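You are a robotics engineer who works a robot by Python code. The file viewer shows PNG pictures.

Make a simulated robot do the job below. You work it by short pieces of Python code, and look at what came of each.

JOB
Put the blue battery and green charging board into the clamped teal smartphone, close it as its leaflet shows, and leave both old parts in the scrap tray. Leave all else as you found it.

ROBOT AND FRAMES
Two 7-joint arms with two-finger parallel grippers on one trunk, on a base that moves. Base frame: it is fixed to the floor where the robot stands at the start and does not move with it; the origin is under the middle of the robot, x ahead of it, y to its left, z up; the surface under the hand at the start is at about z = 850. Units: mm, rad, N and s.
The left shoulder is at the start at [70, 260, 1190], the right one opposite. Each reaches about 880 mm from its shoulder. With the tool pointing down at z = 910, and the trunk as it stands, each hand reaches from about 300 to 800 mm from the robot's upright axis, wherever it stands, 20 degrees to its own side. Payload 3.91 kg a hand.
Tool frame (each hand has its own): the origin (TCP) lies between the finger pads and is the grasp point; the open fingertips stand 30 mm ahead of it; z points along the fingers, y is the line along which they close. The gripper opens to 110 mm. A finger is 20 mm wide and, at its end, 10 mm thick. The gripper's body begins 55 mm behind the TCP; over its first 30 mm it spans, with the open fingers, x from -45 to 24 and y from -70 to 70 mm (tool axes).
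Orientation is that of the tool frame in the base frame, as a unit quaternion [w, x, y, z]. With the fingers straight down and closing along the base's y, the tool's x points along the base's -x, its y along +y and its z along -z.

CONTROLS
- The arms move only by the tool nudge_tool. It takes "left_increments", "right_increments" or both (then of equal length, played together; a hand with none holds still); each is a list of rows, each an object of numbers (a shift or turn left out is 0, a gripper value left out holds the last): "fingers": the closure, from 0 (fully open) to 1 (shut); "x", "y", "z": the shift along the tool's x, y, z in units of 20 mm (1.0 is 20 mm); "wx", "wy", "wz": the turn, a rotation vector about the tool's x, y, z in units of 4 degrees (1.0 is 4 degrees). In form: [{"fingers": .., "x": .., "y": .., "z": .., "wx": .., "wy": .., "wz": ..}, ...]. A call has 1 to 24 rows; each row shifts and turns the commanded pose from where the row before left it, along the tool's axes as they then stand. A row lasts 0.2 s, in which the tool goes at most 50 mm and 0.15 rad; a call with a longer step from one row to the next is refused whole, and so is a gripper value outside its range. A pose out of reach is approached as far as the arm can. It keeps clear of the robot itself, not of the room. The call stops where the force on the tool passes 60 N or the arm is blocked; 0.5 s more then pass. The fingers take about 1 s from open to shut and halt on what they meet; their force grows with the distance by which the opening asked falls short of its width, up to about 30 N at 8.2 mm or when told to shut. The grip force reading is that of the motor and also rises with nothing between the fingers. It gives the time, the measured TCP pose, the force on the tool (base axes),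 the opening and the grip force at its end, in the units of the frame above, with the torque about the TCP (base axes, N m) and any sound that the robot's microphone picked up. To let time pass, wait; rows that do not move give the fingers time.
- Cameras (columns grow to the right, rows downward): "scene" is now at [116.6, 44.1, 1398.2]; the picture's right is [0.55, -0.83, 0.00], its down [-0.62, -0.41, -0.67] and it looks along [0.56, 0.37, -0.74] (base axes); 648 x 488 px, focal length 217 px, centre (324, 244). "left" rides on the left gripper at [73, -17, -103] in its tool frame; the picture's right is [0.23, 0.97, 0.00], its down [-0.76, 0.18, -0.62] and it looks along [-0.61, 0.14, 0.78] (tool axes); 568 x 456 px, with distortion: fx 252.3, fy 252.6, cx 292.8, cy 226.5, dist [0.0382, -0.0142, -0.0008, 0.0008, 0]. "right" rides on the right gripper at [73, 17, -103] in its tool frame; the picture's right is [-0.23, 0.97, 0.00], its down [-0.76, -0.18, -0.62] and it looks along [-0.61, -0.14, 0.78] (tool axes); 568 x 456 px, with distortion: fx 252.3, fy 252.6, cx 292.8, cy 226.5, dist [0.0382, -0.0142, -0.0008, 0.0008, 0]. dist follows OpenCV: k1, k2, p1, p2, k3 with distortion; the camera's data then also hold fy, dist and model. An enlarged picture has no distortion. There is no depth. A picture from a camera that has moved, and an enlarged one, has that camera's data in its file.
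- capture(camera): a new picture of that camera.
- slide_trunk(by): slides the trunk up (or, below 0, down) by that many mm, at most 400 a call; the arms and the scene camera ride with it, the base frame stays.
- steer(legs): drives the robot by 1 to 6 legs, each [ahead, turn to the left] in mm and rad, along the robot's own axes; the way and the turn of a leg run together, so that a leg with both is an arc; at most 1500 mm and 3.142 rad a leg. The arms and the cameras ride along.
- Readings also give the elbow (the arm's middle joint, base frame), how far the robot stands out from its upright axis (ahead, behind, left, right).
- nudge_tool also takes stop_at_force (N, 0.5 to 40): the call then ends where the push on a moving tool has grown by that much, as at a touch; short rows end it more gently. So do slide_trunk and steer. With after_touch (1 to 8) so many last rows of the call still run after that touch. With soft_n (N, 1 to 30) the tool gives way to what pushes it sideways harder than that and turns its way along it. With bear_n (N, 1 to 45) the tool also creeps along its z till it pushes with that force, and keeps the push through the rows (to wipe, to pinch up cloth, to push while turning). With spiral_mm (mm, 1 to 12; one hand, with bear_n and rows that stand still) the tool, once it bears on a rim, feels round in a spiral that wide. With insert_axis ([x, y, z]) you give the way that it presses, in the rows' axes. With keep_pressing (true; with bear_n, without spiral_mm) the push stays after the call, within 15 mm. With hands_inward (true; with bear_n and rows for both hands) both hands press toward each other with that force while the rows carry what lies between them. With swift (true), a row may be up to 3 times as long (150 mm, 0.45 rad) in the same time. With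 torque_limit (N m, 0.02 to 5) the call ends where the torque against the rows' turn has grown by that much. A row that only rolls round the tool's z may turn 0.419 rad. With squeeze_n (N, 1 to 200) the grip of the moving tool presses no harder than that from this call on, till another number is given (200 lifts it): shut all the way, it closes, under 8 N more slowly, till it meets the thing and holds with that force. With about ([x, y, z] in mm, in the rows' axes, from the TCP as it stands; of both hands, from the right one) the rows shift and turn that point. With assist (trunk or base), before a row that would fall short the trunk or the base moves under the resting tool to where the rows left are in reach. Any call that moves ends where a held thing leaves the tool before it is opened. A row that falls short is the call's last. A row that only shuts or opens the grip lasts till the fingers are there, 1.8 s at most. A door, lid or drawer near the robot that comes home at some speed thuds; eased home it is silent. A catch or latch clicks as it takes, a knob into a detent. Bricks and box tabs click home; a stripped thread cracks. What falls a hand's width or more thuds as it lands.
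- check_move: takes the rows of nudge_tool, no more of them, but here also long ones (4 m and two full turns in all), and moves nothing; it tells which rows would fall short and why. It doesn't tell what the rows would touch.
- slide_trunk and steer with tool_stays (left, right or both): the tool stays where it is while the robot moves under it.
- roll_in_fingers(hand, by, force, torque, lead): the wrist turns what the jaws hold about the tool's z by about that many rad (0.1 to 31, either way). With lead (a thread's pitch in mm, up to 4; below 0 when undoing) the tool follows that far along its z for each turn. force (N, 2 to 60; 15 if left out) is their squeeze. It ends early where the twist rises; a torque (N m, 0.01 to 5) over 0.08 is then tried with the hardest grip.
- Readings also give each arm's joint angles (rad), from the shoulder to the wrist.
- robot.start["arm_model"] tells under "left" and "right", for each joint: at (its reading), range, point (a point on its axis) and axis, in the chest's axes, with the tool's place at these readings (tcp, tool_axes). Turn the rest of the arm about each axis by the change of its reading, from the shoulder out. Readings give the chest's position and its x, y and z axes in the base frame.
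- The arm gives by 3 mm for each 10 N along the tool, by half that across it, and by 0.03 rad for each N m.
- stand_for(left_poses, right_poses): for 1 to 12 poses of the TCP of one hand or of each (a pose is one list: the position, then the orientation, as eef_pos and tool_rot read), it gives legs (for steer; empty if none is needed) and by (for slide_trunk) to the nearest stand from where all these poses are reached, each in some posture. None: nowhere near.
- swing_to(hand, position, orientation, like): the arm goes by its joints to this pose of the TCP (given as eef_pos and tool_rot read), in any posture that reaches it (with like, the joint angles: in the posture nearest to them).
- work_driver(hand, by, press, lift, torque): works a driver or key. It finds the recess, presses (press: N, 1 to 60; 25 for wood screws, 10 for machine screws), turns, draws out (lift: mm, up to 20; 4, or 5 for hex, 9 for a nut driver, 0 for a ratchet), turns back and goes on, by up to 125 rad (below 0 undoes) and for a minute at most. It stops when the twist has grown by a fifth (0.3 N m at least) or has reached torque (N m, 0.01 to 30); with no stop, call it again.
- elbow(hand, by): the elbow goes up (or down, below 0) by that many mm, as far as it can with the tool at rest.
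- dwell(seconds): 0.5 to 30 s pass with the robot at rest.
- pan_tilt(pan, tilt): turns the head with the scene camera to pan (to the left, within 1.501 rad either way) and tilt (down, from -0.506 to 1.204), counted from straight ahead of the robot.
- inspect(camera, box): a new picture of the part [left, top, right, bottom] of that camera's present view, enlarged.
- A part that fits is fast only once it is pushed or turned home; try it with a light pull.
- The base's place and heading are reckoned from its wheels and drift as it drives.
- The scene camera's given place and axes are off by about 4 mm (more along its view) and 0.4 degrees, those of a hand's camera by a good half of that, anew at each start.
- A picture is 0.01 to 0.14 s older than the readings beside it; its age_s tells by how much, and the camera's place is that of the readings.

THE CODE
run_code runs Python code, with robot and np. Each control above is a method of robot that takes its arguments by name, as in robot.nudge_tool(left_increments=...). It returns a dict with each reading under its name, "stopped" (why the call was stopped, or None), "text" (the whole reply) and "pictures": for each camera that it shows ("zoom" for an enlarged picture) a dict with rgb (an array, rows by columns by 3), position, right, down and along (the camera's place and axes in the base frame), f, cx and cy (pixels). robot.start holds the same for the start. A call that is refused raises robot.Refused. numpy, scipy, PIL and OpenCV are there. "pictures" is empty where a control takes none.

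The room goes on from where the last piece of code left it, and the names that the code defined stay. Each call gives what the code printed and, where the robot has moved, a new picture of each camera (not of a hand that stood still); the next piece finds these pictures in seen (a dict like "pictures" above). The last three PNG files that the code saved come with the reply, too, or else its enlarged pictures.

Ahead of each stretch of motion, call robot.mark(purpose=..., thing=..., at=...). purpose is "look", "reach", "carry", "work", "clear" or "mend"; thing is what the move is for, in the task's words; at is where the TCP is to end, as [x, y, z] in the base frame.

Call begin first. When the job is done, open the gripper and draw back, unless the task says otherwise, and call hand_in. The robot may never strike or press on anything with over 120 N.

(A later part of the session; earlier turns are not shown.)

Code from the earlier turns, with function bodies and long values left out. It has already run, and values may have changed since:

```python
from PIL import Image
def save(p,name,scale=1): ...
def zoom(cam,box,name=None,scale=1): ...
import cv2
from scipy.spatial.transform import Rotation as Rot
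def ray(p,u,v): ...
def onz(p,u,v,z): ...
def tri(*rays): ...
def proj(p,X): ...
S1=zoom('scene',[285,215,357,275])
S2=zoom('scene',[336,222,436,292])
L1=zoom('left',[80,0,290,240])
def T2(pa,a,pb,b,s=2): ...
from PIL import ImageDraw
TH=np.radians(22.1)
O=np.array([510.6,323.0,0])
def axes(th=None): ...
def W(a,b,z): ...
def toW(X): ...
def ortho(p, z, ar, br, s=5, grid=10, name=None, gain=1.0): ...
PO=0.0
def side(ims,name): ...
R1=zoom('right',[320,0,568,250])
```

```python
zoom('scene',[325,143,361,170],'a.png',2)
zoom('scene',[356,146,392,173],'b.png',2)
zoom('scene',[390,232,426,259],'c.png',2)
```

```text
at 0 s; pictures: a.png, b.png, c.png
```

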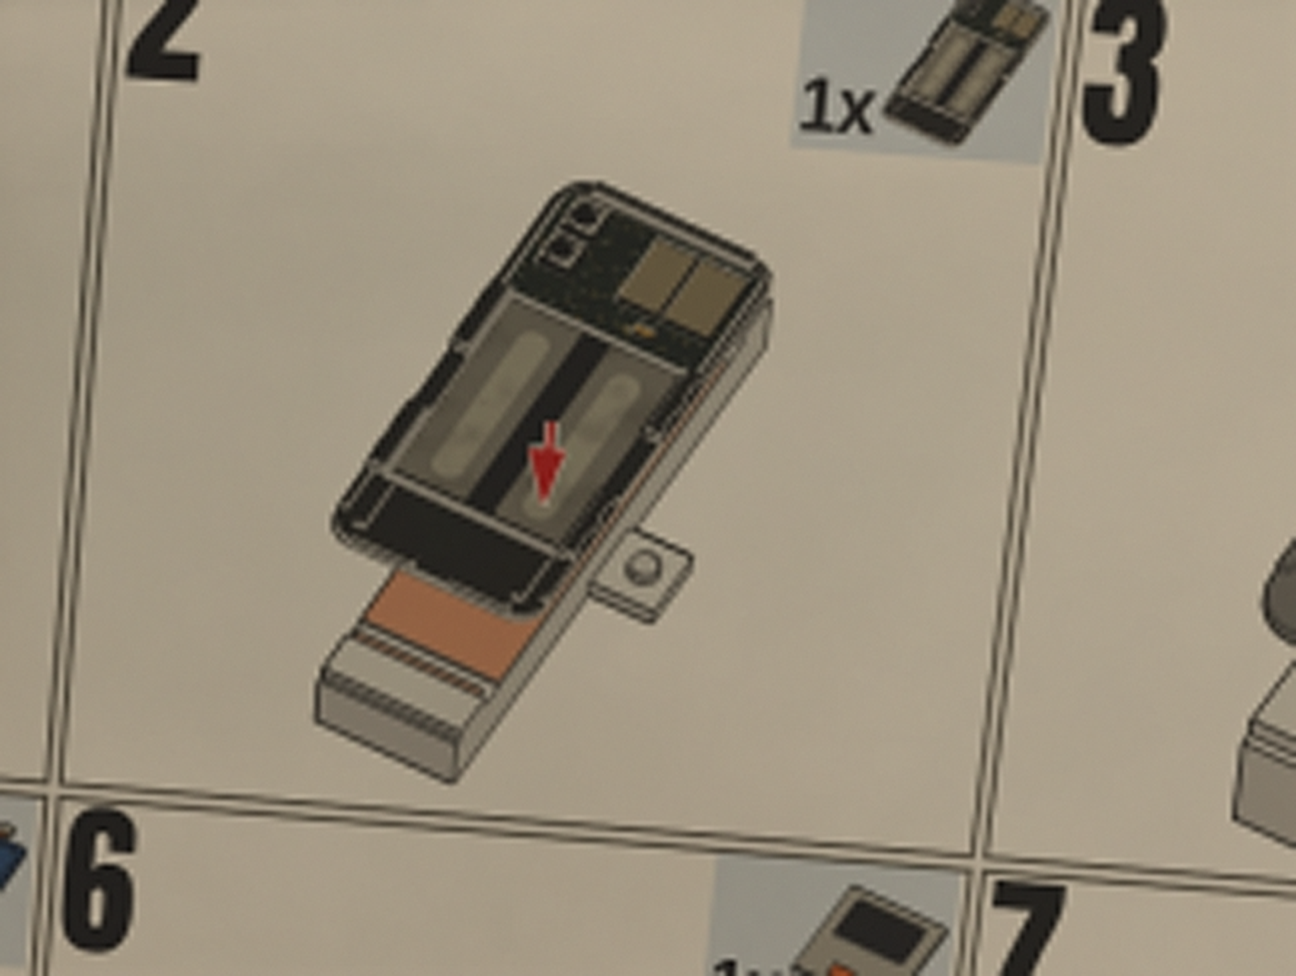

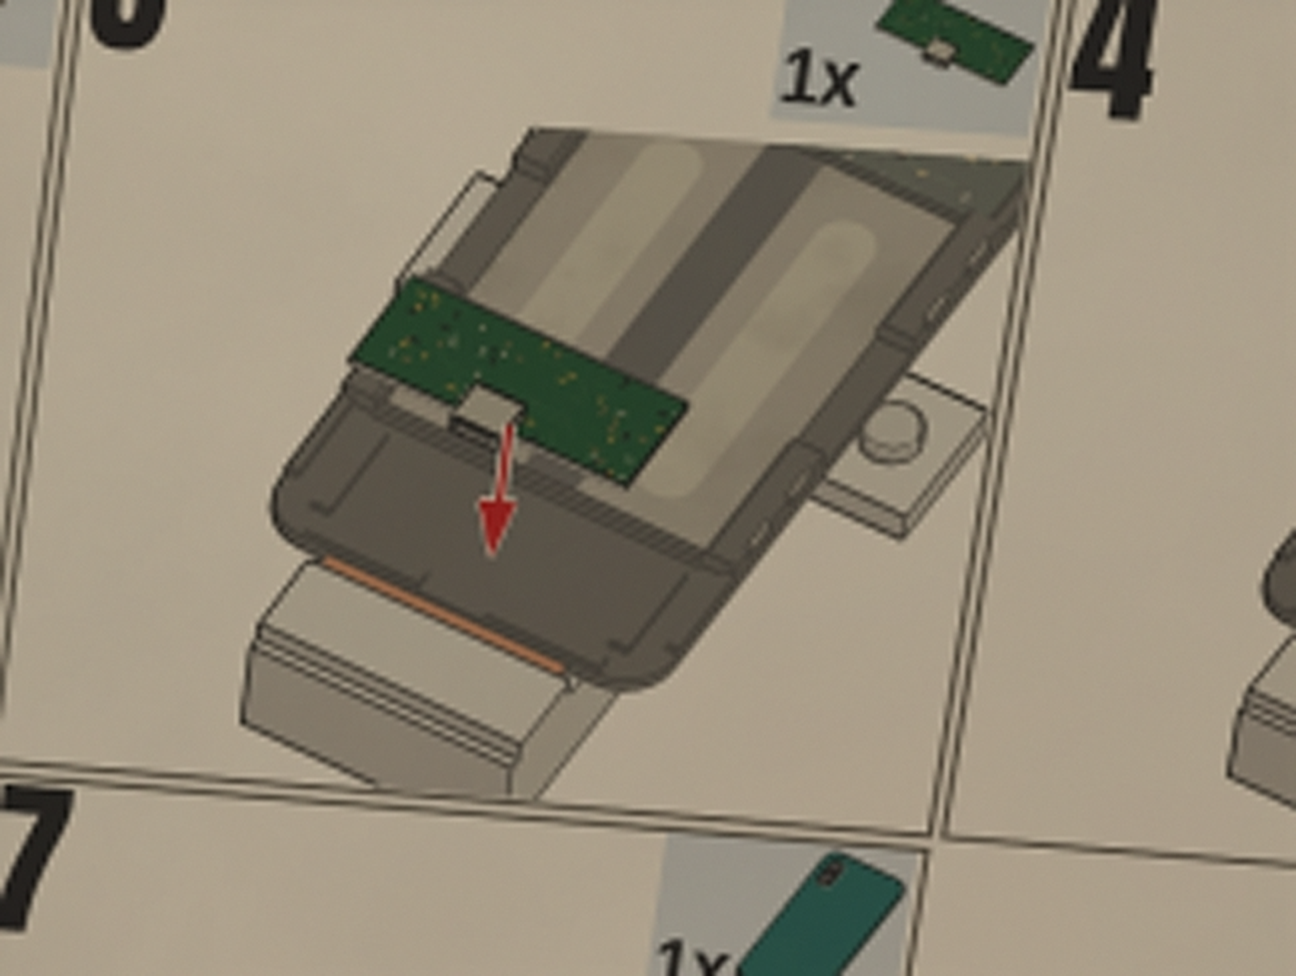

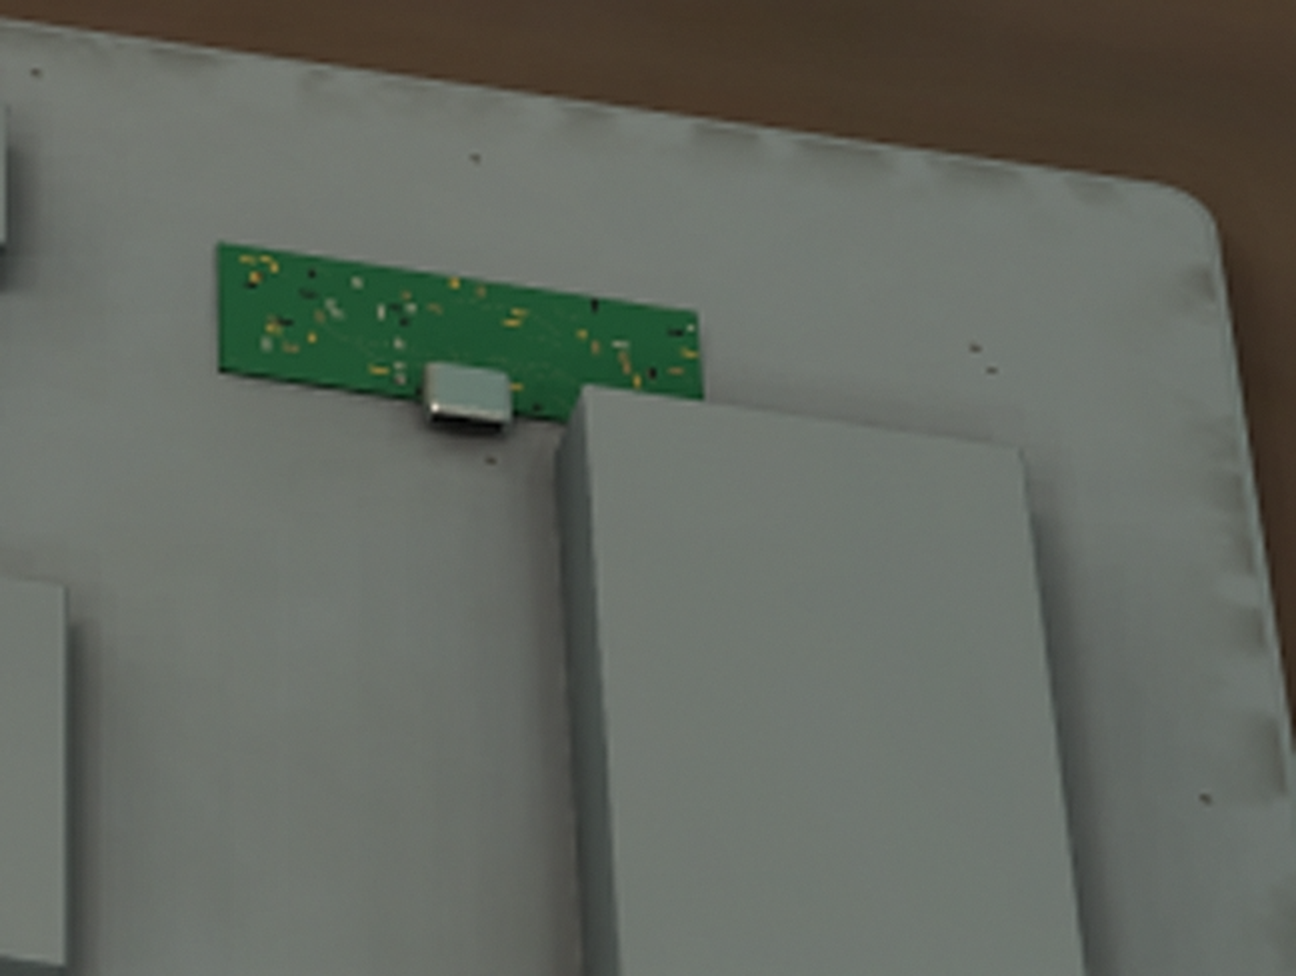

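```python
from scipy.spatial.transform import Slerp
R0=Rot.from_matrix(np.diag([-1.,1,-1]))
def Rz(deg): return Rot.from_euler('z',deg,degrees=True)*R0
def q2R(q): return Rot.from_quat([q[1],q[2],q[3],q[0]])
ST={'r':robot.start}
def cur(r=None):
    r=r or ST['r']; return np.array(r['left_eef_pos'],float),q2R(r['left_tool_rot'])
CMD={'p':cur()[0],'R':cur()[1],'f':0.0}
def yaw(R): 
    m=R.as_matrix(); return np.degrees(np.arctan2(-m[0,1],m[1,1]))
def rep(r):
    ST['r']=r; p,R=cur(r); m=R.as_matrix(); A,B=axes()
    F=np.array(r['left_contact_force']);M=np.array(r['left_moment'])
    print('t',r['time'],'W',toW(p),'yaw %.2f'%yaw(R),'tilt(a,b)deg',np.degrees([m[:,2]@A,m[:,2]@B]),'open',r['left_opening'],'grip',r['left_grip_force'],'F(abz)',np.array([F@A,F@B,F[2]]),'M',np.array([M@A,M@B,M[2]]),'stop',r['stopped'],'| cmd',toW(CMD['p']))
    for l in r['text'].split('\n'):
        if not l.startswith(('left_','right_','time','trunk','robot x','stands','chest','head')): print('   >',l)
def mkrows(poses,p0=None,Rr=None):
    p=CMD['p'] if p0 is None else p0; R=CMD['R'] if Rr is None else Rr; rows=[]
    for (pn,Rn,f) in poses:
        d=R.inv().apply(pn-p)/20; w=np.degrees((R.inv()*Rn).as_rotvec())/4
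        row=dict(x=float(d[0]),y=float(d[1]),z=float(d[2]),wx=float(w[0]),wy=float(w[1]),wz=float(w[2]))
        if f is not None: row['fingers']=float(np.clip(f,0,1))
        rows.append(row); p,R=pn,Rn
    return rows
def fo(op): return 1-op/110.
def path(wps,R=None,op=None,step=35,n=None,rnd=15,oprange=(0,1),rrange=(0,1)):
    # smooth path through way points (rounded corners), eased at both ends
    pts=[CMD['p']]+[np.array(w,float) for w in wps]
    dense=[pts[0]]
    for i in range(1,len(pts)-1):
        a,b,c=pts[i-1],pts[i],pts[i+1]
        la,lc=np.linalg.norm(b-a),np.linalg.norm(c-b)
        s=b+(a-b)/la*min(rnd,la*.5); e=b+(c-b)/lc*min(rnd,lc*.5)
        for t in np.linspace(0,1,9): dense.append((1-t)**2*s+2*t*(1-t)*b+t*t*e)
    dense.append(pts[-1]); dense=np.array(dense)
    L=np.r_[0,np.cumsum(np.linalg.norm(np.diff(dense,axis=0),axis=1)+1e-9)]
    R=CMD['R'] if R is None else R
    ang=(CMD['R'].inv()*R).magnitude()
    if n is None: n=int(max(2,np.ceil(1.35*L[-1]/step),np.ceil(1.4*ang/0.13/(rrange[1]-rrange[0]))))
    sl=Slerp([0,1],Rot.concatenate([CMD['R'],R])); out=[]
    for k in range(1,n+1):
        t=k/n; s=0.35*t+0.65*(3*t*t-2*t**3)
        p=np.array([np.interp(s*L[-1],L,dense[:,j]) for j in range(3)])
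        f=None
        if op is not None:
            u=np.clip((t-oprange[0])/(oprange[1]-oprange[0]),0,1)
            f=CMD['f']+(fo(op)-CMD['f'])*u if u>0 else None
        out.append((p,sl(float(np.clip((s-rrange[0])/(rrange[1]-rrange[0]),0,1))),f))
    return out
LOG=[]
def run(poses,**kw):
    rows=mkrows(poses)
    r=robot.nudge_tool(left_increments=rows,**kw)
    CMD['p'],CMD['R']=poses[-1][0].copy(),poses[-1][1]
    for q in poses:
        if q[2] is not None: CMD['f']=q[2]
    if r['stopped']: CMD['p'],CMD['R']=cur(r)
    rep(r); LOG.append(r); return r
VIEWS={}
def keep(name,boxes=()):
    r=robot.capture(camera='left'); VIEWS[name]=dict(full=r['pictures']['left'],pose=cur(),op=ST['r']['left_opening'],z=[zoom('left',b) for b in boxes]); return VIEWS[name]
keep('start',[[80,0,290,240],[0,20,190,240],[160,10,255,86],[190,150,285,226],[120,40,215,116],[0,100,120,200],[150,130,245,206],[340,170,435,246]])
robot.mark(purpose='reach',thing='back cover of the smartphone',at=W(0,0,945).tolist())
r=run(path([W(0,0,945)],Rz(22.0),op=96))
print(r['text'])
```

```text
t 1.6 W [  1.85   5.62 950.  ] yaw 20.39 tilt(a,b)deg [-0.14 -0.09] open 95.8 grip 0.1 F(abz) [-0.89 -0.07 -0.5 ] M [ 0.02  0.03 -0.02] stop None | cmd [  0.   0. 945.]
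   > left hand out of reach, approached as far as the arm can: row 5 (row 5: joint 1, 7 at its end (1 is at the shoulder); short by 8.0 mm and 0.035 rad)
   > left joints allow a turn about the tool's z of: [6.109, 0.0]
time: 1.6
left_eef_pos: [510.2, 328.9, 950.0]
left_tool_rot: [-0.001, -0.177, 0.984, -0.001]
left_contact_force: [-0.8, -0.4, -0.5]
left_moment: [0.01, 0.04, -0.02]
left_opening: 95.8
left_grip_force: 0.1
left_joint angles: [-1.157, 2.426, 0.965, 1.857, -1.175, 0.209, 3.014]
left_elbow: [352.7, 487.7, 1296.9]
left hand out of reach, approached as far as the arm can: row 5 (row 5: joint 1, 7 at its end (1 is at the shoulder); short by 8.0 mm and 0.035 rad)
right_eef_pos: [522.0, -71.3, 1035.7]
right_tool_rot: [0.001, 0.0, 1.0, 0.0]
right_contact_force: [0.6, 0.1, 0.5]
right_moment: [0.02, 0.03, 0.01]
right_opening: 110.0
right_grip_force: 0.0
right_joint angles: [2.285, -0.007, -2.393, 1.721, -0.668, 0.6, -3.009]
right_elbow: [372.1, -239.3, 1422.0]
left joints allow a turn about the tool's z of: [6.109, 0.0]
trunk travel left (down, up): [-700.0, 240.0]
robot x, y, heading: [0.9, 0.9, -0.001]
stands out: [569.0, 284.0, 570.0, 329.0]
chest position: [-0.4, 0.4, 1192.8]
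chest axes: [[1.0, 0.0001, 0.0001], [-0.0001, 1.0, 0.0002], [-0.0001, -0.0002, 1.0]]
head pan, tilt: [0.583, 0.84]
at 2 s; pictures: scene, left, 026_zoom.png, 027_zoom.png, 028_zoom.png
```

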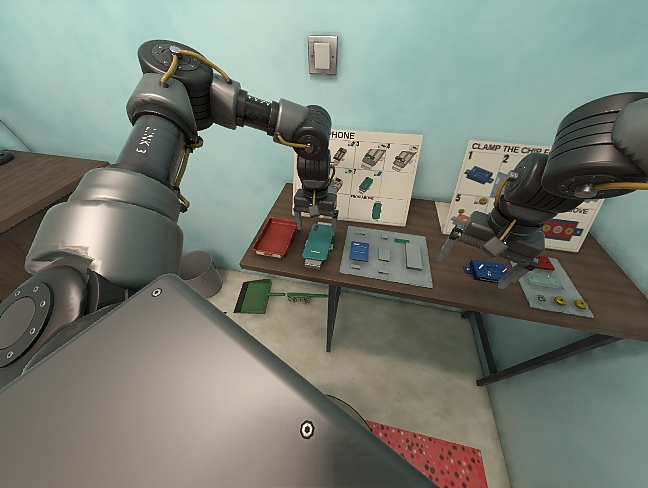

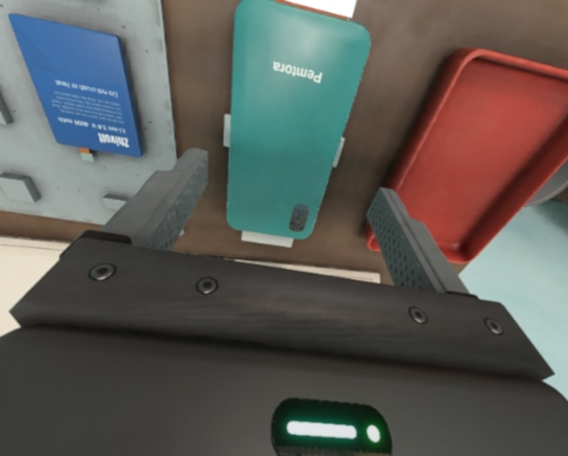

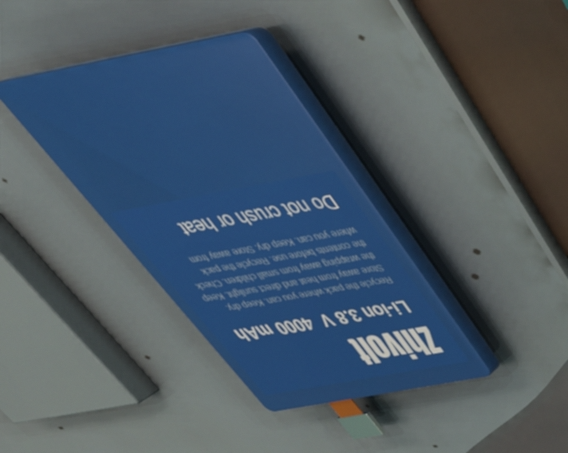

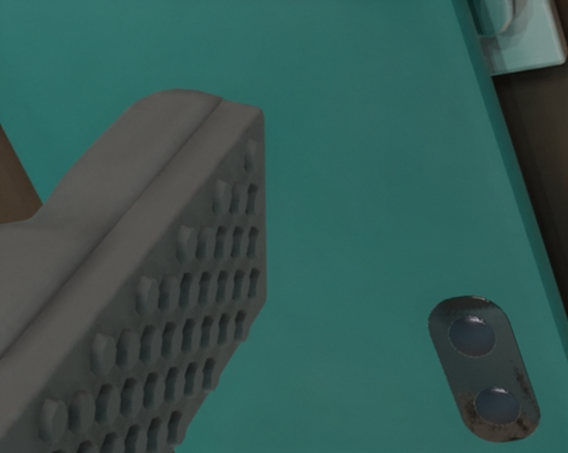

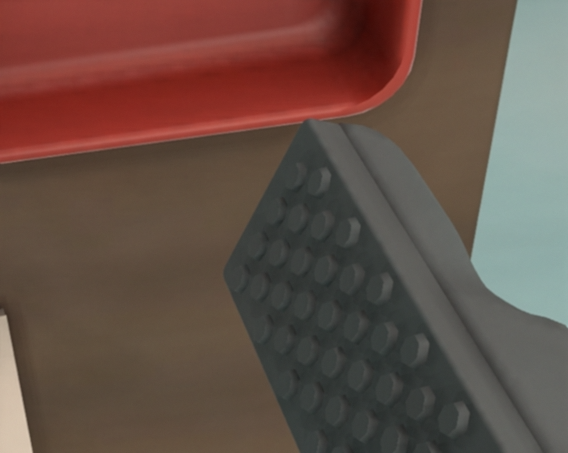

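```python
keep('h1',[[200,0,390,152],[200,110,390,262],[0,0,190,200],[260,40,355,116],[250,180,345,256],[60,100,155,176]])
from scipy.optimize import least_squares
AM=robot.start['arm_model']['left']
q0=np.array(AM['at']);PT=np.array(AM['point']);AX=np.array(AM['axis']);AX/=np.linalg.norm(AX,axis=1)[:,None];RG=np.array(AM['range'])
TA=np.array(AM['tool_axes']).T
def fk(q,chest=np.array([-0.4,0.4,1192.8]),allp=False):
    R=np.eye(3);t=np.zeros(3);pts=[]
    for i in range(7):
        pts.append(R@PT[i]+t+chest)
        Ri=Rot.from_rotvec(AX[i]*(q[i]-q0[i])).as_matrix()
        t=t+R@(PT[i]-Ri@PT[i]);R=R@Ri
    p=R@np.array(AM['tcp'])+t+chest
    return (p,Rot.from_matrix(R@TA),np.array(pts)) if allp else (p,Rot.from_matrix(R@TA))
qc=np.array(ST['r']['left_joint angles']);print(fk(qc)[0],yaw(fk(qc)[1]))
def ik(p,R,qs,chest=np.array([-0.4,0.4,1192.8]),m=0.0,w=0.0):
    def res(q):
        pp,RR=fk(q,chest); return np.r_[(pp-p),200*(RR*R.inv()).as_rotvec(),w*(q-qs)]
    s=least_squares(res,np.clip(qs,RG[:,0]+m+1e-3,RG[:,1]-m-1e-3),bounds=(RG[:,0]+m,RG[:,1]-m),max_nfev=60)
    return s.x,np.linalg.norm(s.fun[:6])
rng=np.random.default_rng(0)
sols=[]
for k in range(60):
    q,e=ik(W(0,0,930),Rz(22),rng.uniform(RG[:,0],RG[:,1]),m=0.1)
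    if e<0.5: sols.append(q)
sols=sorted(sols,key=lambda q:q[0])
for q in sols: print(q,'margin %.2f'%np.min(np.minimum(q-RG[:,0],RG[:,1]-q)),'elbow',fk(q,allp=True)[2][3])
```

```text
[509.44 329.74 951.17] 20.34909014775577
[ 2.06 -0.3   2.42  1.88  0.79  0.26 -2.66] margin 0.10 elbow [ 404.59  167.55 1345.33]
[ 2.06 -0.3   2.43  1.88  0.78  0.26 -2.67] margin 0.10 elbow [ 404.4   168.61 1346.38]
[ 2.07 -0.3   2.43  1.88  0.78  0.26 -2.67] margin 0.11 elbow [ 404.33  168.99 1346.77]
[ 2.08 -0.29  2.45  1.88  0.76  0.26 -2.67] margin 0.11 elbow [ 403.72  172.39 1350.04]
[ 2.08 -0.28  2.46  1.88  0.75  0.26 -2.68] margin 0.10 elbow [ 403.48  173.76 1351.32]
at 2 s; pictures: 035_zoom.png, 036_zoom.png, 037_zoom.png
```

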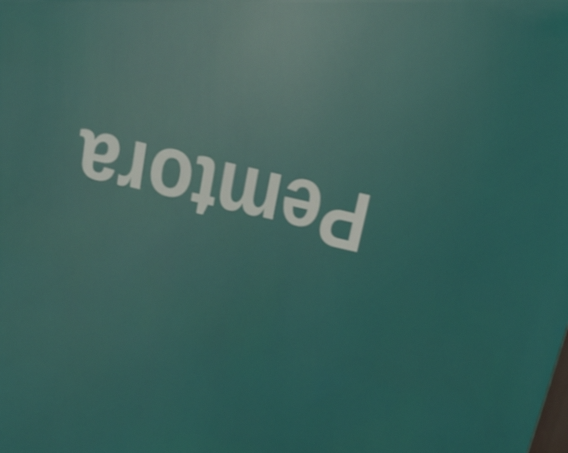

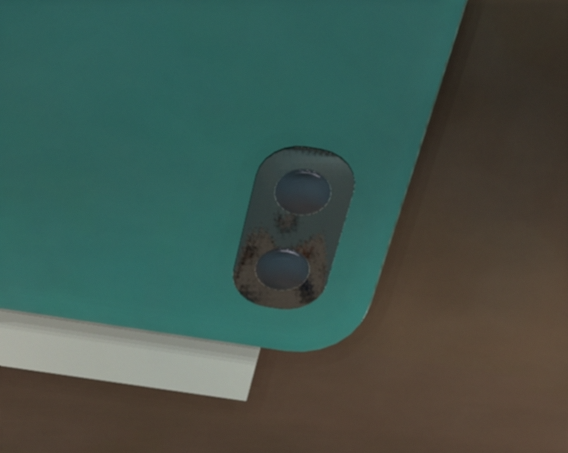

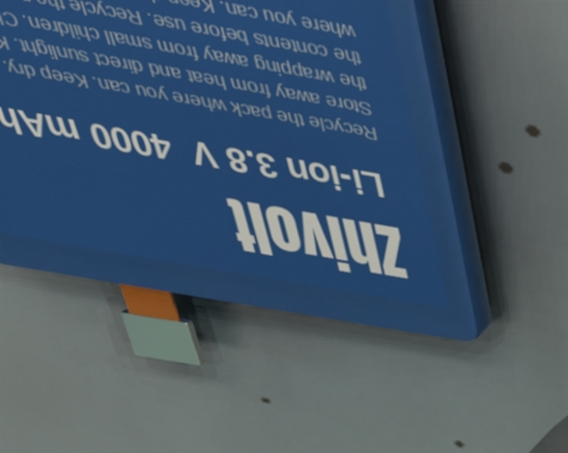

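```python
import time
from scipy.optimize import minimize
def fkm(q,chest):
    R=np.eye(3);t=np.zeros(3);ax=[];pt=[]
    for i in range(7):
        ax.append(R@AX[i]);pt.append(R@PT[i]+t+chest)
        k=AX[i];th=q[i]-q0[i];K=np.array([[0,-k[2],k[1]],[k[2],0,-k[0]],[-k[1],k[0],0]])
        Ri=np.eye(3)+np.sin(th)*K+(1-np.cos(th))*K@K
        t=t+R@(PT[i]-Ri@PT[i]);R=R@Ri
    p=R@np.array(AM['tcp'])+t+chest;ax=np.array(ax);pt=np.array(pt)
    J=np.vstack([np.cross(ax,p-pt).T,200*ax.T])
    return p,R@TA,J,pt
def marg(q): return np.minimum(q-RG[:,0],RG[:,1]-q)
def ik2(p,R,q,chest,it=60,null=True):
    Rm=R.as_matrix();q=q.copy()
    for k in range(it):
        pp,RR,J,_=fkm(q,chest);e=np.r_[p-pp,200*Rot.from_matrix(Rm@RR.T).as_rotvec()]
        Jp=J.T@np.linalg.inv(J@J.T+25*np.eye(6));dq=Jp@e
        if null and k<it-8:
            g=np.exp(-(q-RG[:,0])/0.15)-np.exp(-(RG[:,1]-q)/0.15);g=g/(np.abs(g).max()+1e-9)
            n=np.linalg.svd(J)[2][-1];dq+=0.08*n*(n@g)
        q=q+dq*min(1,0.4/np.abs(dq).max())
    pp,RR,J,pt=fkm(q,chest);e=np.r_[p-pp,200*Rot.from_matrix(Rm@RR.T).as_rotvec()]
    return q,np.linalg.norm(e)
tg={'ph_near':W(-62,0,903),'ph_far':W(58,-10,903),'ph_hi':W(0,0,950),'tray':W(0,115,915),'batt':W(-5,-133,893),'spk':W(78,-128,890),'shield':W(80,-214,890),'board':W(76,-275,882),'cover':W(-10,-305,895)}
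t0=time.time()
for dz in (-150,-75,0,75,150,220):
    ch=np.array([0,0,1190.+dz]);print('dz',dz)
    for nm,qs in (('A',qc),('B',sols[2]),('C',np.array([0.2,0.8,0.3,1.6,-0.3,0.8,2.5]))):
        out=[]
        for k,p in tg.items():
            q,e=ik2(p,Rz(22),qs,ch,it=40); out.append('%s %.2f(j%d)%s'%(k,marg(q).min(),marg(q).argmin()+1,'' if e<1 else '!'))
        print('  ',nm,' '.join(out))
print(time.time()-t0)
```

```text
dz -150
   A ph_near -0.26(j7) ph_far 0.00(j2) ph_hi 0.01(j7) tray 0.17(j7) batt -0.18(j2) spk -0.28(j2) shield -0.57(j2) board -0.78(j2) cover -0.70(j2)
   B ph_near 0.02(j2) ph_far 0.14(j2) ph_hi 0.08(j2) tray 0.10(j7) batt -0.08(j2) spk 0.07(j2) shield 0.07(j2) board -0.15(j3) cover -0.16(j2)
   C ph_near -0.30(j7) ph_far -0.30(j5) ph_hi -0.02(j7) tray 0.17(j7) batt -0.09(j7) spk -0.21(j5) shield -0.23(j5) board 0.01(j3) cover -0.21(j5)
dz -75
   A ph_near -0.28(j7) ph_far 0.02(j2) ph_hi -0.05(j7) tray 0.14(j7) batt -0.17(j2) spk -0.26(j2) shield -0.53(j2) board -0.76(j2) cover -0.67(j2)
   B ph_near 0.02(j2) ph_far 0.13(j2) ph_hi 0.07(j2) tray 0.09(j7) batt -0.09(j2) spk 0.04(j2) shield 0.03(j2) board 0.05(j3) cover -0.19(j2)
   C ph_near -0.32(j7) ph_far -0.17(j5) ph_hi -0.09(j7) tray 0.13(j7) batt -0.11(j7) spk -0.11(j5) shield -0.18(j5) board 0.14(j3) cover -0.11(j5)
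dz 0
   A ph_near -0.25(j7) ph_far -0.06(j1) ph_hi -0.07(j7) tray 0.13(j7) batt -0.20(j1) spk -0.28(j2) shield -0.53(j2) board -0.77(j2) cover -0.68(j2)
   B ph_near 0.02(j2) ph_far 0.13(j2) ph_hi 0.07(j2) tray 0.11(j7) batt -0.09(j2) spk 0.04(j2) shield 0.02(j2) board 0.10(j3) cover -0.20(j2)
   C ph_near -0.29(j7) ph_far -0.05(j5) ph_hi -0.13(j5) tray 0.12(j7) batt -0.07(j7) spk -0.03(j5) shield -0.09(j5) board 0.11(j3) cover -0.06(j5)
dz 75
   A ph_near -0.22(j7) ph_far -0.18(j1) ph_hi -0.08(j7) tray 0.01(j1) batt -0.30(j1) spk -0.33(j2) shield -0.58(j2) board -0.81(j2) cover -0.72(j2)
   B ph_near 0.02(j2) ph_far 0.14(j2) ph_hi 0.08(j2) tray 0.18(j7) batt -0.08(j2) spk 0.06(j2) shield 0.05(j2) board -0.04(j3) cover -0.18(j2)
   C ph_near -0.10(j7) ph_far 0.04(j5) ph_hi -0.00(j5) tray 0.02(j1) batt 0.03(j7) spk 0.04(j5) shield 0.08(j5) board 0.26(j2) cover -0.00(j5)
dz 150
   A ph_near -0.29(j1) ph_far -0.34(j1) ph_hi -0.20(j1) tray -0.19(j1) batt -0.41(j1) spk -0.47(j1) shield -0.67(j2) board -0.83(j2) cover -0.80(j2)
   B ph_near 0.03(j2) ph_far 0.16(j2) ph_hi 0.09(j2) tray 0.26(j2) batt -0.06(j2) spk 0.10(j2) shield 0.19(j2) board -0.43(j3) cover -0.13(j2)
   C ph_near 0.05(j7) ph_far 0.14(j5) ph_hi 0.09(j5) tray -0.16(j1) batt 0.12(j5) spk 0.12(j5) shield 0.37(j2) board 0.18(j2) cover 0.22(j2)
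dz 220
   A ph_near -0.44(j1) ph_far -0.50(j1) ph_hi -0.34(j1) tray -0.38(j1) batt -0.55(j1) spk -0.65(j1) shield -0.79(j1) board -0.82(j2)! cover -0.91(j2)
   B ph_near 0.05(j2) ph_far 0.20(j2) ph_hi 0.10(j2) tray 0.28(j2) batt -0.02(j2) spk 0.21(j2) shield -0.36(j3) board -0.49(j3)! cover 0.05(j2)
   C ph_near 0.21(j5) ph_far 0.23(j5) ph_hi 0.17(j5) tray 0.23(j5) batt 0.18(j5) spk 0.34(j4) shield 0.27(j2) board -0.01(j4)! cover 0.19(j2)
1.979264736175537
at 2 s; pictures: none, as the robot has not moved
```

```python
def sweep(p,R,qs,ch,n=150):
    q,e=ik2(p,R,qs,ch,it=30,null=False)
    if e>1: return []
    out=[q]
    for sgn in (1,-1):
        qq=q.copy();prev=None;L=[]
        for k in range(n//2):
            J=fkm(qq,ch)[2];nn=np.linalg.svd(J)[2][-1]
            if prev is None: nn=nn*sgn*np.sign(nn[0]+1e-9)
            elif nn@prev<0: nn=-nn
            prev=nn;qq,e=ik2(p,R,qq+0.08*nn,ch,it=2,null=False);L.append(qq)
        out=out+L if sgn==1 else L[::-1]+out
    return np.array(out)
qC=np.array([0.2,0.8,0.3,1.6,-0.3,0.8,2.5])
for dz in (130,160,190):
    ch=np.array([0,0,1190.+dz]);print('dz',dz)
    for k,p in tg.items():
        Q=sweep(p,Rz(22),qC,ch)
        if len(Q)==0: print(k,'none');continue
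        m=np.array([marg(q).min() for q in Q]);i=m.argmax();ok=np.where(m>0.02)[0]
        print('  ',k,'best %.2f'%m[i],Q[i],'elbow',fkm(Q[i],ch)[3][3].round(),'j1 ok',(Q[ok,0].min().round(2),Q[ok,0].max().round(2)) if len(ok) else None,len(ok))
print(robot.stand_for(left_poses=[list(p)+list(np.roll(Rz(22).as_quat(),1)) for p in tg.values()]))
```

```text
dz 130
   ph_near best 0.02 [ 1.15  0.77 -1.48  1.83 -1.45 -0.34  2.98] elbow [ 340.  500. 1203.] j1 ok None 0
   ph_far best 0.31 [ 1.45  0.61 -1.93  1.34 -1.13  0.    2.7 ] elbow [ 392.  454. 1270.] j1 ok (np.float64(1.21), np.float64(1.69)) 21
   ph_hi best 0.12 [ 1.43  0.75 -1.72  1.68 -1.34 -0.13  2.88] elbow [ 364.  495. 1274.] j1 ok (np.float64(1.36), np.float64(1.65)) 10
   tray best -0.07 [-1.22  2.62  0.05  1.78 -0.22  0.1   3.03] elbow [ 390.  446. 1404.] j1 ok None 0
   batt best 0.12 [ 1.3   0.39 -1.65  1.33 -1.33 -0.2   2.88] elbow [ 417.  375. 1220.] j1 ok (np.float64(1.22), np.float64(1.43)) 9
   spk best 0.32 [ 1.42  0.26 -1.99  0.92 -1.12  0.15  2.68] elbow [ 437.  329. 1253.] j1 ok (np.float64(0.65), np.float64(1.55)) 76
   shield best 0.38 [ 1.04 -0.02 -0.25  0.43 -1.06 -1.33  1.58] elbow [ 411.  246. 1155.] j1 ok (np.float64(0.79), np.float64(1.22)) 92
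   board best 0.24 [ 1.07 -0.17 -0.21  0.3  -0.46 -1.34  1.08] elbow [ 410.  191. 1167.] j1 ok (np.float64(0.96), np.float64(1.17)) 92
   cover best 0.22 [ 1.   -0.18 -0.33  0.51 -1.25 -1.38  1.96] elbow [ 397.  180. 1144.] j1 ok (np.float64(0.71), np.float64(1.44)) 82
dz 160
   ph_near best 0.08 [ 1.12  0.75 -1.54  1.77 -1.36 -0.37  2.92] elbow [ 339.  496. 1223.] j1 ok (np.float64(1.05), np.float64(1.3)) 8
   ph_far best 0.36 [ 1.37  0.59 -1.9   1.26 -1.1  -0.03  2.64] elbow [ 392.  447. 1276.] j1 ok (np.float64(1.09), np.float64(1.61)) 23
   ph_hi best 0.16 [ 1.37  0.74 -1.73  1.63 -1.29 -0.17  2.84] elbow [ 364.  491. 1285.] j1 ok (np.float64(1.24), np.float64(1.65)) 14
   tray best -0.15 [-1.3   2.68  0.    1.73 -0.12  0.08  3.07] elbow [ 404.  429. 1409.] j1 ok None 0
   batt best 0.18 [ 1.24  0.37 -1.65  1.26 -1.28 -0.23  2.82] elbow [ 413.  368. 1230.] j1 ok (np.float64(1.12), np.float64(1.39)) 12
   spk best 0.37 [ 0.78  0.04  0.1   0.81 -1.09 -1.62  1.38] elbow [ 357.  278. 1103.] j1 ok (np.float64(0.64), np.float64(1.49)) 101
   shield best 0.37 [ 1.   -0.03 -0.26  0.42 -0.87 -1.31  1.4 ] elbow [ 403.  241. 1170.] j1 ok (np.float64(0.8), np.float64(1.15)) 86
board none
   cover best 0.23 [ 1.   -0.18 -0.47  0.44 -1.12 -1.23  1.88] elbow [ 396.  180. 1174.] j1 ok (np.float64(0.7), np.float64(1.19)) 54
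dz 190
   ph_near best 0.15 [ 1.07  0.73 -1.55  1.69 -1.29 -0.4   2.85] elbow [ 335.  490. 1236.] j1 ok (np.float64(0.93), np.float64(1.37)) 14
   ph_far best 0.39 [ 1.32  0.56 -1.92  1.19 -1.05 -0.02  2.61] elbow [ 393.  437. 1287.] j1 ok (np.float64(0.45), np.float64(1.54)) 70
   ph_hi best 0.21 [ 1.31  0.72 -1.73  1.57 -1.24 -0.2   2.79] elbow [ 363.  486. 1296.] j1 ok (np.float64(1.12), np.float64(1.6)) 17
   tray best -0.24 [-1.39  2.71 -0.02  1.66 -0.05  0.07  3.1 ] elbow [ 414.  418. 1411.] j1 ok None 0
   batt best 0.24 [ 1.19  0.35 -1.66  1.17 -1.23 -0.24  2.75] elbow [ 409.  360. 1241.] j1 ok (np.float64(0.41), np.float64(1.38)) 60
   spk best 0.48 [ 0.78  0.08 -0.05  0.73 -0.98 -1.46  1.34] elbow [ 357.  288. 1133.] j1 ok (np.float64(0.64), np.float64(1.42)) 102
   shield best 0.35 [ 0.95 -0.05 -0.24  0.39 -0.61 -1.28  1.16] elbow [ 395.  233. 1186.] j1 ok (np.float64(0.83), np.float64(1.1)) 87
board none
   cover best 0.22 [ 0.94 -0.18 -0.44  0.43 -0.9  -1.25  1.67] elbow [ 385.  177. 1185.] j1 ok (np.float64(0.71), np.float64(1.11)) 59
{'stopped': None, 'text': 'legs: [[75.0, 0.0]]\nby: -200.0', 'legs': [[75.0, 0.0]], 'by': -200.0, 'pictures': {}}
at 2 s; pictures: scene
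```

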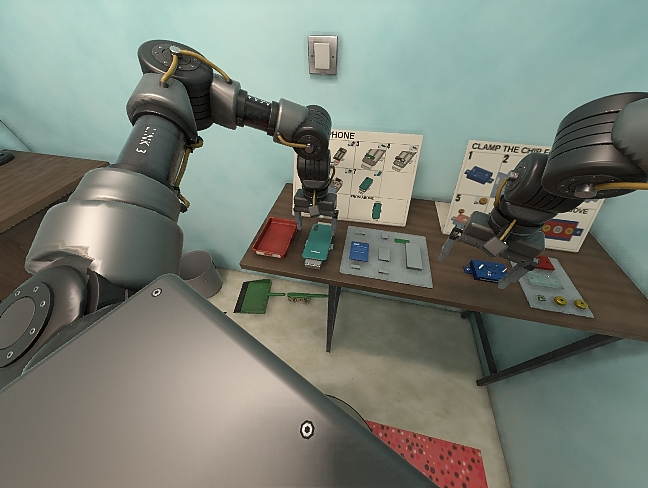

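```python
def best(p,R,qs,ch):
    # maximise the least joint margin on the self-motion
    q,e=ik2(p,R,qs,ch,it=14,null=False)
    if e>1: return -1,q
    def sc(q): 
        m=marg(q).copy(); m[3]-=0.25; return m.min()
    bq,bm=q,sc(q)
    for st in (0.2,0.07,0.025):
        for sgn in (1,-1):
            for k in range(8):
                nn=np.linalg.svd(fkm(bq,ch)[2])[2][-1];nn=nn*np.sign(nn[0])*sgn
                qq,e=ik2(p,R,bq+st*nn,ch,it=3,null=False)
                if e<1 and sc(qq)>bm: bq,bm=qq,sc(qq)
                else: break
    return bm,bq
qD=np.array([1.3,0.6,-1.75,1.4,-1.2,-0.15,2.75])
def evalstand(fw,h,dz,yw=22,verbose=False):
    Rb=Rot.from_euler('z',h,degrees=True);pos=Rb.apply([fw,0,0]);ch=np.array([0,0,1190.+dz]);ms=[]
    for k,p in tg.items():
        qs=qD.copy()
        if yw!=22: qs[6]=qD[6]+np.radians(yw-22)
        m,q=best(Rb.inv().apply(p-pos),Rz(yw-h),qs,ch);ms.append(m)
        if verbose: print(k,'%.2f'%m,q,(Rb.apply(fkm(q,ch)[3][3])+pos).round())
    return np.array(ms)
t0=time.time();res=[]
for h in (-15,0,15,25):
  for fw in (0,60,120):
    for dz in (100,170,235):
        ms=evalstand(fw,h,dz);res.append((ms.min(),h,fw,dz,ms))
for x in sorted(res,key=lambda x:-x[0])[:14]: print('%.2f'%x[0],x[1:])
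print(list(tg),time.time()-t0)
```

```text
0.15 (-15, 60, 235, array([0.23, 0.41, 0.21, 0.49, 0.16, 0.34, 0.32, 0.34, 0.15]))
0.10 (0, 120, 235, array([0.1 , 0.33, 0.1 , 0.42, 0.1 , 0.3 , 0.3 , 0.34, 0.16]))
0.08 (-15, 0, 235, array([0.24, 0.44, 0.25, 0.52, 0.25, 0.41, 0.39, 0.08, 0.28]))
0.05 (-15, 0, 170, array([0.05, 0.32, 0.11, 0.41, 0.08, 0.29, 0.29, 0.33, 0.12]))
-0.01 (-15, 120, 235, array([ 0.2 ,  0.41,  0.2 ,  0.39,  0.08,  0.29,  0.23,  0.23, -0.01]))
-0.02 (0, 60, 170, array([-0.02,  0.28,  0.06,  0.34,  0.06,  0.27,  0.29,  0.24,  0.15]))
-0.05 (-15, 60, 170, array([-0.01,  0.28,  0.05,  0.32, -0.04,  0.21,  0.18,  0.2 , -0.05]))
-0.14 (-15, 0, 100, array([-0.14,  0.21, -0.  ,  0.3 , -0.08,  0.18,  0.18,  0.21, -0.02]))
-0.17 (0, 120, 170, array([-0.17,  0.18, -0.09,  0.25, -0.11,  0.15,  0.15,  0.19, -0.04]))
-0.18 (15, 120, 170, array([-0.1 ,  0.24, -0.01,  0.25,  0.05,  0.27,  0.16, -0.18, -0.02]))
-0.21 (0, 60, 235, array([ 0.19,  0.4 ,  0.2 ,  0.47,  0.22,  0.4 ,  0.32, -0.21,  0.28]))
-0.21 (0, 0, 100, array([-0.05,  0.28,  0.08,  0.3 ,  0.08,  0.3 ,  0.29, -0.21,  0.19]))
-0.22 (0, 60, 100, array([-0.22,  0.16, -0.07,  0.22, -0.1 ,  0.16,  0.17,  0.22,  0.  ]))
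-0.23 (-15, 60, 100, array([-0.23,  0.15, -0.09,  0.17, -0.23,  0.07,  0.04,  0.06, -0.23]))
['ph_near', 'ph_far', 'ph_hi', 'tray', 'batt', 'spk', 'shield', 'board', 'cover'] 3.7598023414611816
at 2 s; pictures: none, as the robot has not moved
```

```python
tg.update({'near_hi':W(-62,0,945),'batt_hi':W(-20,-133,945),'board':W(76,-272,881)})
res=[]
for h in (-12,-8,-4,0):
  for fw in (30,55,80,105):
    for dz in (200,230):
        ms=evalstand(fw,h,dz);res.append((ms.min(),h,fw,dz,ms))
for x in sorted(res,key=lambda x:-x[0])[:10]: print('%.2f'%x[0],x[1:])
print(list(tg))
evalstand(55,-8,230,verbose=True);print();evalstand(55,-8,230,yw=-68,verbose=True)
ch=np.array([0,0,1420.])
qe=np.array([1.25,0.7,-1.7,1.5,-1.2,-0.2,2.8])
for t in np.linspace(0,1,11):
    p,R,J,pt=fkm(qc+(qe-qc)*t,ch);print(toW(p).round(),R[:,2],toW(pt[3]).round())
Sn=robot.capture(camera='scene')['pictures']['scene']
print('leaflet bottom',toW(onz(Sn,406,226,850)),[toW(onz(Sn,423,134,z)).round() for z in (1050,1100,1150)])
```

```text
0.04 (-8, 30, 230, array([0.2 , 0.41, 0.22, 0.49, 0.22, 0.39, 0.4 , 0.09, 0.27, 0.07, 0.04]))
0.01 (-12, 30, 230, array([0.21, 0.41, 0.21, 0.51, 0.2 , 0.38, 0.37, 0.27, 0.23, 0.07, 0.01]))
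0.01 (-4, 55, 230, array([0.17, 0.39, 0.19, 0.47, 0.2 , 0.38, 0.38, 0.14, 0.25, 0.03, 0.01]))
-0.01 (-4, 30, 200, array([ 0.11,  0.36,  0.16,  0.43,  0.17,  0.36,  0.37,  0.04,  0.24,
       -0.01, -0.  ]))
-0.02 (-8, 55, 230, array([ 0.18,  0.39,  0.18,  0.5 ,  0.18,  0.36,  0.36,  0.31,  0.21,
        0.03, -0.02]))
-0.02 (0, 80, 230, array([ 0.14,  0.37,  0.15,  0.45,  0.17,  0.35,  0.37,  0.17,  0.24,
       -0.01, -0.02]))
-0.04 (-8, 30, 200, array([ 0.11,  0.36,  0.15,  0.44,  0.14,  0.34,  0.34,  0.23,  0.2 ,
       -0.02, -0.04]))
-0.04 (-12, 55, 230, array([ 0.19,  0.4 ,  0.19,  0.49,  0.16,  0.35,  0.33,  0.36,  0.17,
        0.05, -0.04]))
-0.05 (0, 55, 200, array([ 0.08,  0.34,  0.13,  0.4 ,  0.15,  0.34,  0.35,  0.09,  0.23,
       -0.05, -0.03]))
-0.05 (-4, 80, 230, array([ 0.14,  0.37,  0.15,  0.47,  0.15,  0.34,  0.34,  0.33,  0.19,
       -0.01, -0.05]))
['ph_near', 'ph_far', 'ph_hi', 'tray', 'batt', 'spk', 'shield', 'board', 'cover', 'near_hi', 'batt_hi']
ph_near 0.18 [ 0.63  0.94 -1.19  1.87 -1.28 -0.6   2.82] [ 352.  506. 1229.]
ph_far 0.39 [ 1.02  0.88 -1.59  1.47 -1.08 -0.29  2.61] [ 420.  479. 1282.]
ph_hi 0.18 [ 0.92  0.99 -1.38  1.81 -1.28 -0.42  2.82] [ 388.  511. 1284.]
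tray 0.50 [ 0.82  1.22 -1.5   1.74 -0.97 -0.34  2.51] [ 326.  564. 1312.]
batt 0.18 [ 0.91  0.61 -1.38  1.47 -1.29 -0.5   2.83] [ 445.  395. 1223.]
spk 0.36 [ 1.09  0.57 -1.63  1.16 -1.11 -0.24  2.64] [ 478.  375. 1264.]
shield 0.36 [ 1.14  0.33 -1.7   0.89 -1.11 -0.15  2.65] [ 503.  284. 1264.]
board 0.31 [ 1.18  0.09 -1.94  0.59 -1.02  0.09  2.7 ] [ 504.  197. 1266.]
cover 0.21 [ 1.05  0.15 -1.47  0.93 -1.26 -0.41  2.78] [ 490.  221. 1235.]
near_hi 0.03 [ 0.69  0.97 -1.15  1.99 -1.43 -0.56  2.97] [ 359.  512. 1245.]
batt_hi -0.02 [ 0.94  0.64 -1.3   1.66 -1.48 -0.51  3.02] [ 449.  405. 1237.]

ph_near 0.37 [ 0.89  0.97 -1.59  1.89 -1.09 -0.53  1.32] [ 385.  505. 1268.]
ph_far 0.58 [ 1.23  0.85 -1.99  1.5  -0.89 -0.18  1.16] [ 446.  468. 1319.]
ph_hi 0.42 [ 1.25  0.98 -1.89  1.84 -1.03 -0.32  1.33] [ 420.  504. 1336.]
tray 0.52 [ 0.87  1.22 -1.56  1.75 -0.95 -0.33  0.94] [ 329.  564. 1316.]
batt 0.54 [ 1.24  0.57 -2.03  1.55 -0.93 -0.26  1.48] [ 494.  375. 1300.]
spk 0.55 [ 1.25  0.54 -2.01  1.22 -0.92 -0.07  1.25] [ 498.  363. 1300.]
shield 0.52 [ 1.25  0.3  -2.03  0.96 -0.95  0.04  1.27] [ 515.  276. 1292.]
board 0.40 [ 1.23  0.08 -2.16  0.68 -0.91  0.22  1.3 ] [ 510.  197. 1279.]
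cover 0.49 [ 1.27  0.1  -2.06  1.06 -0.98 -0.02  1.55] [ 516.  202. 1293.]
near_hi 0.25 [ 0.97  1.   -1.57  2.01 -1.21 -0.5   1.44] [ 389.  513. 1289.]
batt_hi 0.48 [ 1.37  0.6  -2.07  1.74 -0.99 -0.26  1.63] [ 502.  383. 1341.]
[   2.    6. 1178.] [-0. -0. -1.] [ -83.  213. 1526.]
[  46.  133. 1213.] [ 0.08  0.11 -0.99] [-126.  286. 1556.]
[  46.  248. 1222.] [ 0.1   0.16 -0.98] [-176.  353. 1556.]
[  18.  330. 1195.] [ 0.1   0.14 -0.99] [-222.  406. 1525.]
[ -17.  365. 1138.] [ 0.08  0.06 -0.99] [-253.  438. 1472.]
[ -45.  349. 1067.] [ 0.06 -0.05 -1.  ] [-262.  447. 1407.]
[ -59.  292. 1002.] [ 0.03 -0.16 -0.99] [-248.  431. 1345.]
[-60. 210. 957.] [-0.01 -0.24 -0.97] [-215.  393. 1297.]
[-51. 123. 938.] [-0.05 -0.25 -0.97] [-168.  338. 1274.]
[-32.  49. 942.] [-0.06 -0.18 -0.98] [-119.  272. 1282.]
[  2.  -5. 968.] [-0.   -0.02 -1.  ] [ -78.  201. 1319.]
leaflet bottom [ 159.97 -291.56  850.  ] [array([ 490., -319., 1050.]), array([ 353., -289., 1100.]), array([ 216., -259., 1150.])]
at 2 s; pictures: none, as the robot has not moved
```

```python
res=[]
for h in (-10,0):
  for fw in (0,40,80):
    for dz in (0,50,100,150,200):
        ms=evalstand(fw,h,dz,yw=-158);res.append((ms.min(),h,fw,dz,ms))
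print('D flipped')
for x in sorted(res,key=lambda x:-x[0])[:12]: print('%.2f'%x[0],x[1:4],x[4].round(2).tolist())
qD_=qD.copy(); qD=np.array([-0.8,2.3,0.6,1.9,-1.0,0.3,2.75]);res=[]
for h in (-50,-40,-30,-20):
  for fw in (-100,-50,0,60):
    for dz in (-200,-120,-50):
        ms=evalstand(fw,h,dz,yw=-158);res.append((ms.min(),h,fw,dz,ms))
print('A flipped')
for x in sorted(res,key=lambda x:-x[0])[:8]: print('%.2f'%x[0],x[1:4],x[4].round(2).tolist())
qD=qD_
S0=robot.start['pictures']['scene']
# leaflet: corners in the first enlarged picture (box 285,120,430,230)
k=4.44;cx,cy=357.5,175
C=[(cx+(u-324)/k,cy+(v-244)/k) for u,v in [(47,29),(616,64),(536,470),(34,418)]]
bl,br=onz(S0,*C[3],850),onz(S0,*C[2],850);e=(br-bl)/np.linalg.norm(br-bl)
for c,b in ((C[0],bl),(C[1],br)):
    o,d=ray(S0,*c);X=o+d*((b-o)@e)/(d@e);print(toW(b),toW(X))
```

```text
D flipped
0.21 (0, 40, 150) [0.3, 0.47, 0.41, 0.44, 0.46, 0.46, 0.44, 0.21, 0.32, 0.21, 0.43]
0.20 (-10, 0, 150) [0.29, 0.48, 0.4, 0.45, 0.47, 0.48, 0.46, 0.32, 0.45, 0.2, 0.43]
0.19 (-10, 40, 200) [0.31, 0.54, 0.38, 0.46, 0.51, 0.53, 0.5, 0.48, 0.48, 0.19, 0.46]
0.19 (0, 80, 200) [0.3, 0.51, 0.37, 0.44, 0.49, 0.5, 0.48, 0.33, 0.36, 0.19, 0.45]
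0.15 (0, 0, 0) [0.19, 0.36, 0.33, 0.29, 0.4, 0.37, 0.34, 0.15, 0.29, 0.16, 0.4]
0.11 (0, 40, 100) [0.19, 0.43, 0.33, 0.35, 0.44, 0.44, 0.42, 0.31, 0.34, 0.11, 0.42]
0.11 (-10, 0, 100) [0.19, 0.42, 0.32, 0.36, 0.44, 0.44, 0.42, 0.4, 0.43, 0.11, 0.4]
0.08 (-10, 80, 200) [0.2, 0.55, 0.26, 0.37, 0.51, 0.53, 0.51, 0.5, 0.48, 0.08, 0.34]
0.07 (-10, 40, 150) [0.17, 0.47, 0.27, 0.35, 0.47, 0.48, 0.47, 0.46, 0.46, 0.07, 0.37]
0.07 (0, 80, 150) [0.17, 0.47, 0.27, 0.32, 0.46, 0.47, 0.46, 0.4, 0.38, 0.07, 0.39]
0.05 (-10, 0, 200) [0.42, 0.54, 0.48, 0.56, 0.51, 0.52, 0.44, 0.05, 0.47, 0.31, 0.47]
0.04 (0, 40, 50) [0.1, 0.39, 0.27, 0.27, 0.42, 0.41, 0.4, 0.36, 0.35, 0.04, 0.4]
A flipped
-0.11 (-20, 0, -200) [-0.1, 0.29, 0.2, 0.17, 0.22, 0.19, 0.04, -0.08, -0.11, -0.04, 0.17]
-0.15 (-30, -100, -200) [0.07, 0.29, 0.24, 0.29, 0.23, 0.19, 0.03, -0.15, -0.1, 0.13, 0.17]
-0.19 (-20, -50, -120) [0.0, 0.34, 0.27, 0.24, 0.2, 0.15, -0.03, -0.19, -0.18, 0.02, 0.18]
-0.19 (-20, -50, -50) [0.01, 0.34, 0.25, 0.24, 0.14, 0.09, -0.06, -0.19, -0.19, -0.0, 0.19]
-0.27 (-20, 0, -50) [-0.14, 0.33, 0.08, -0.27, 0.21, 0.18, 0.03, -0.08, -0.11, -0.15, 0.15]
-0.28 (-30, -100, -50) [0.03, 0.47, 0.26, -0.28, 0.25, 0.19, 0.03, -0.09, -0.07, 0.01, 0.32]
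-0.28 (-20, -50, -200) [0.06, 0.25, 0.22, 0.29, 0.15, 0.1, -0.09, -0.28, -0.23, 0.12, 0.11]
-0.30 (-30, -50, -50) [-0.11, 0.36, 0.11, -0.3, 0.25, 0.31, 0.14, 0.02, 0.02, -0.12, 0.18]
[140.03 137.41 850.  ] [ 293.75  143.96 1112.14]
[ 158.16 -288.11  850.  ] [ 313.39 -281.5  1111.28]
at 2 s; pictures: none, as the robot has not moved
```

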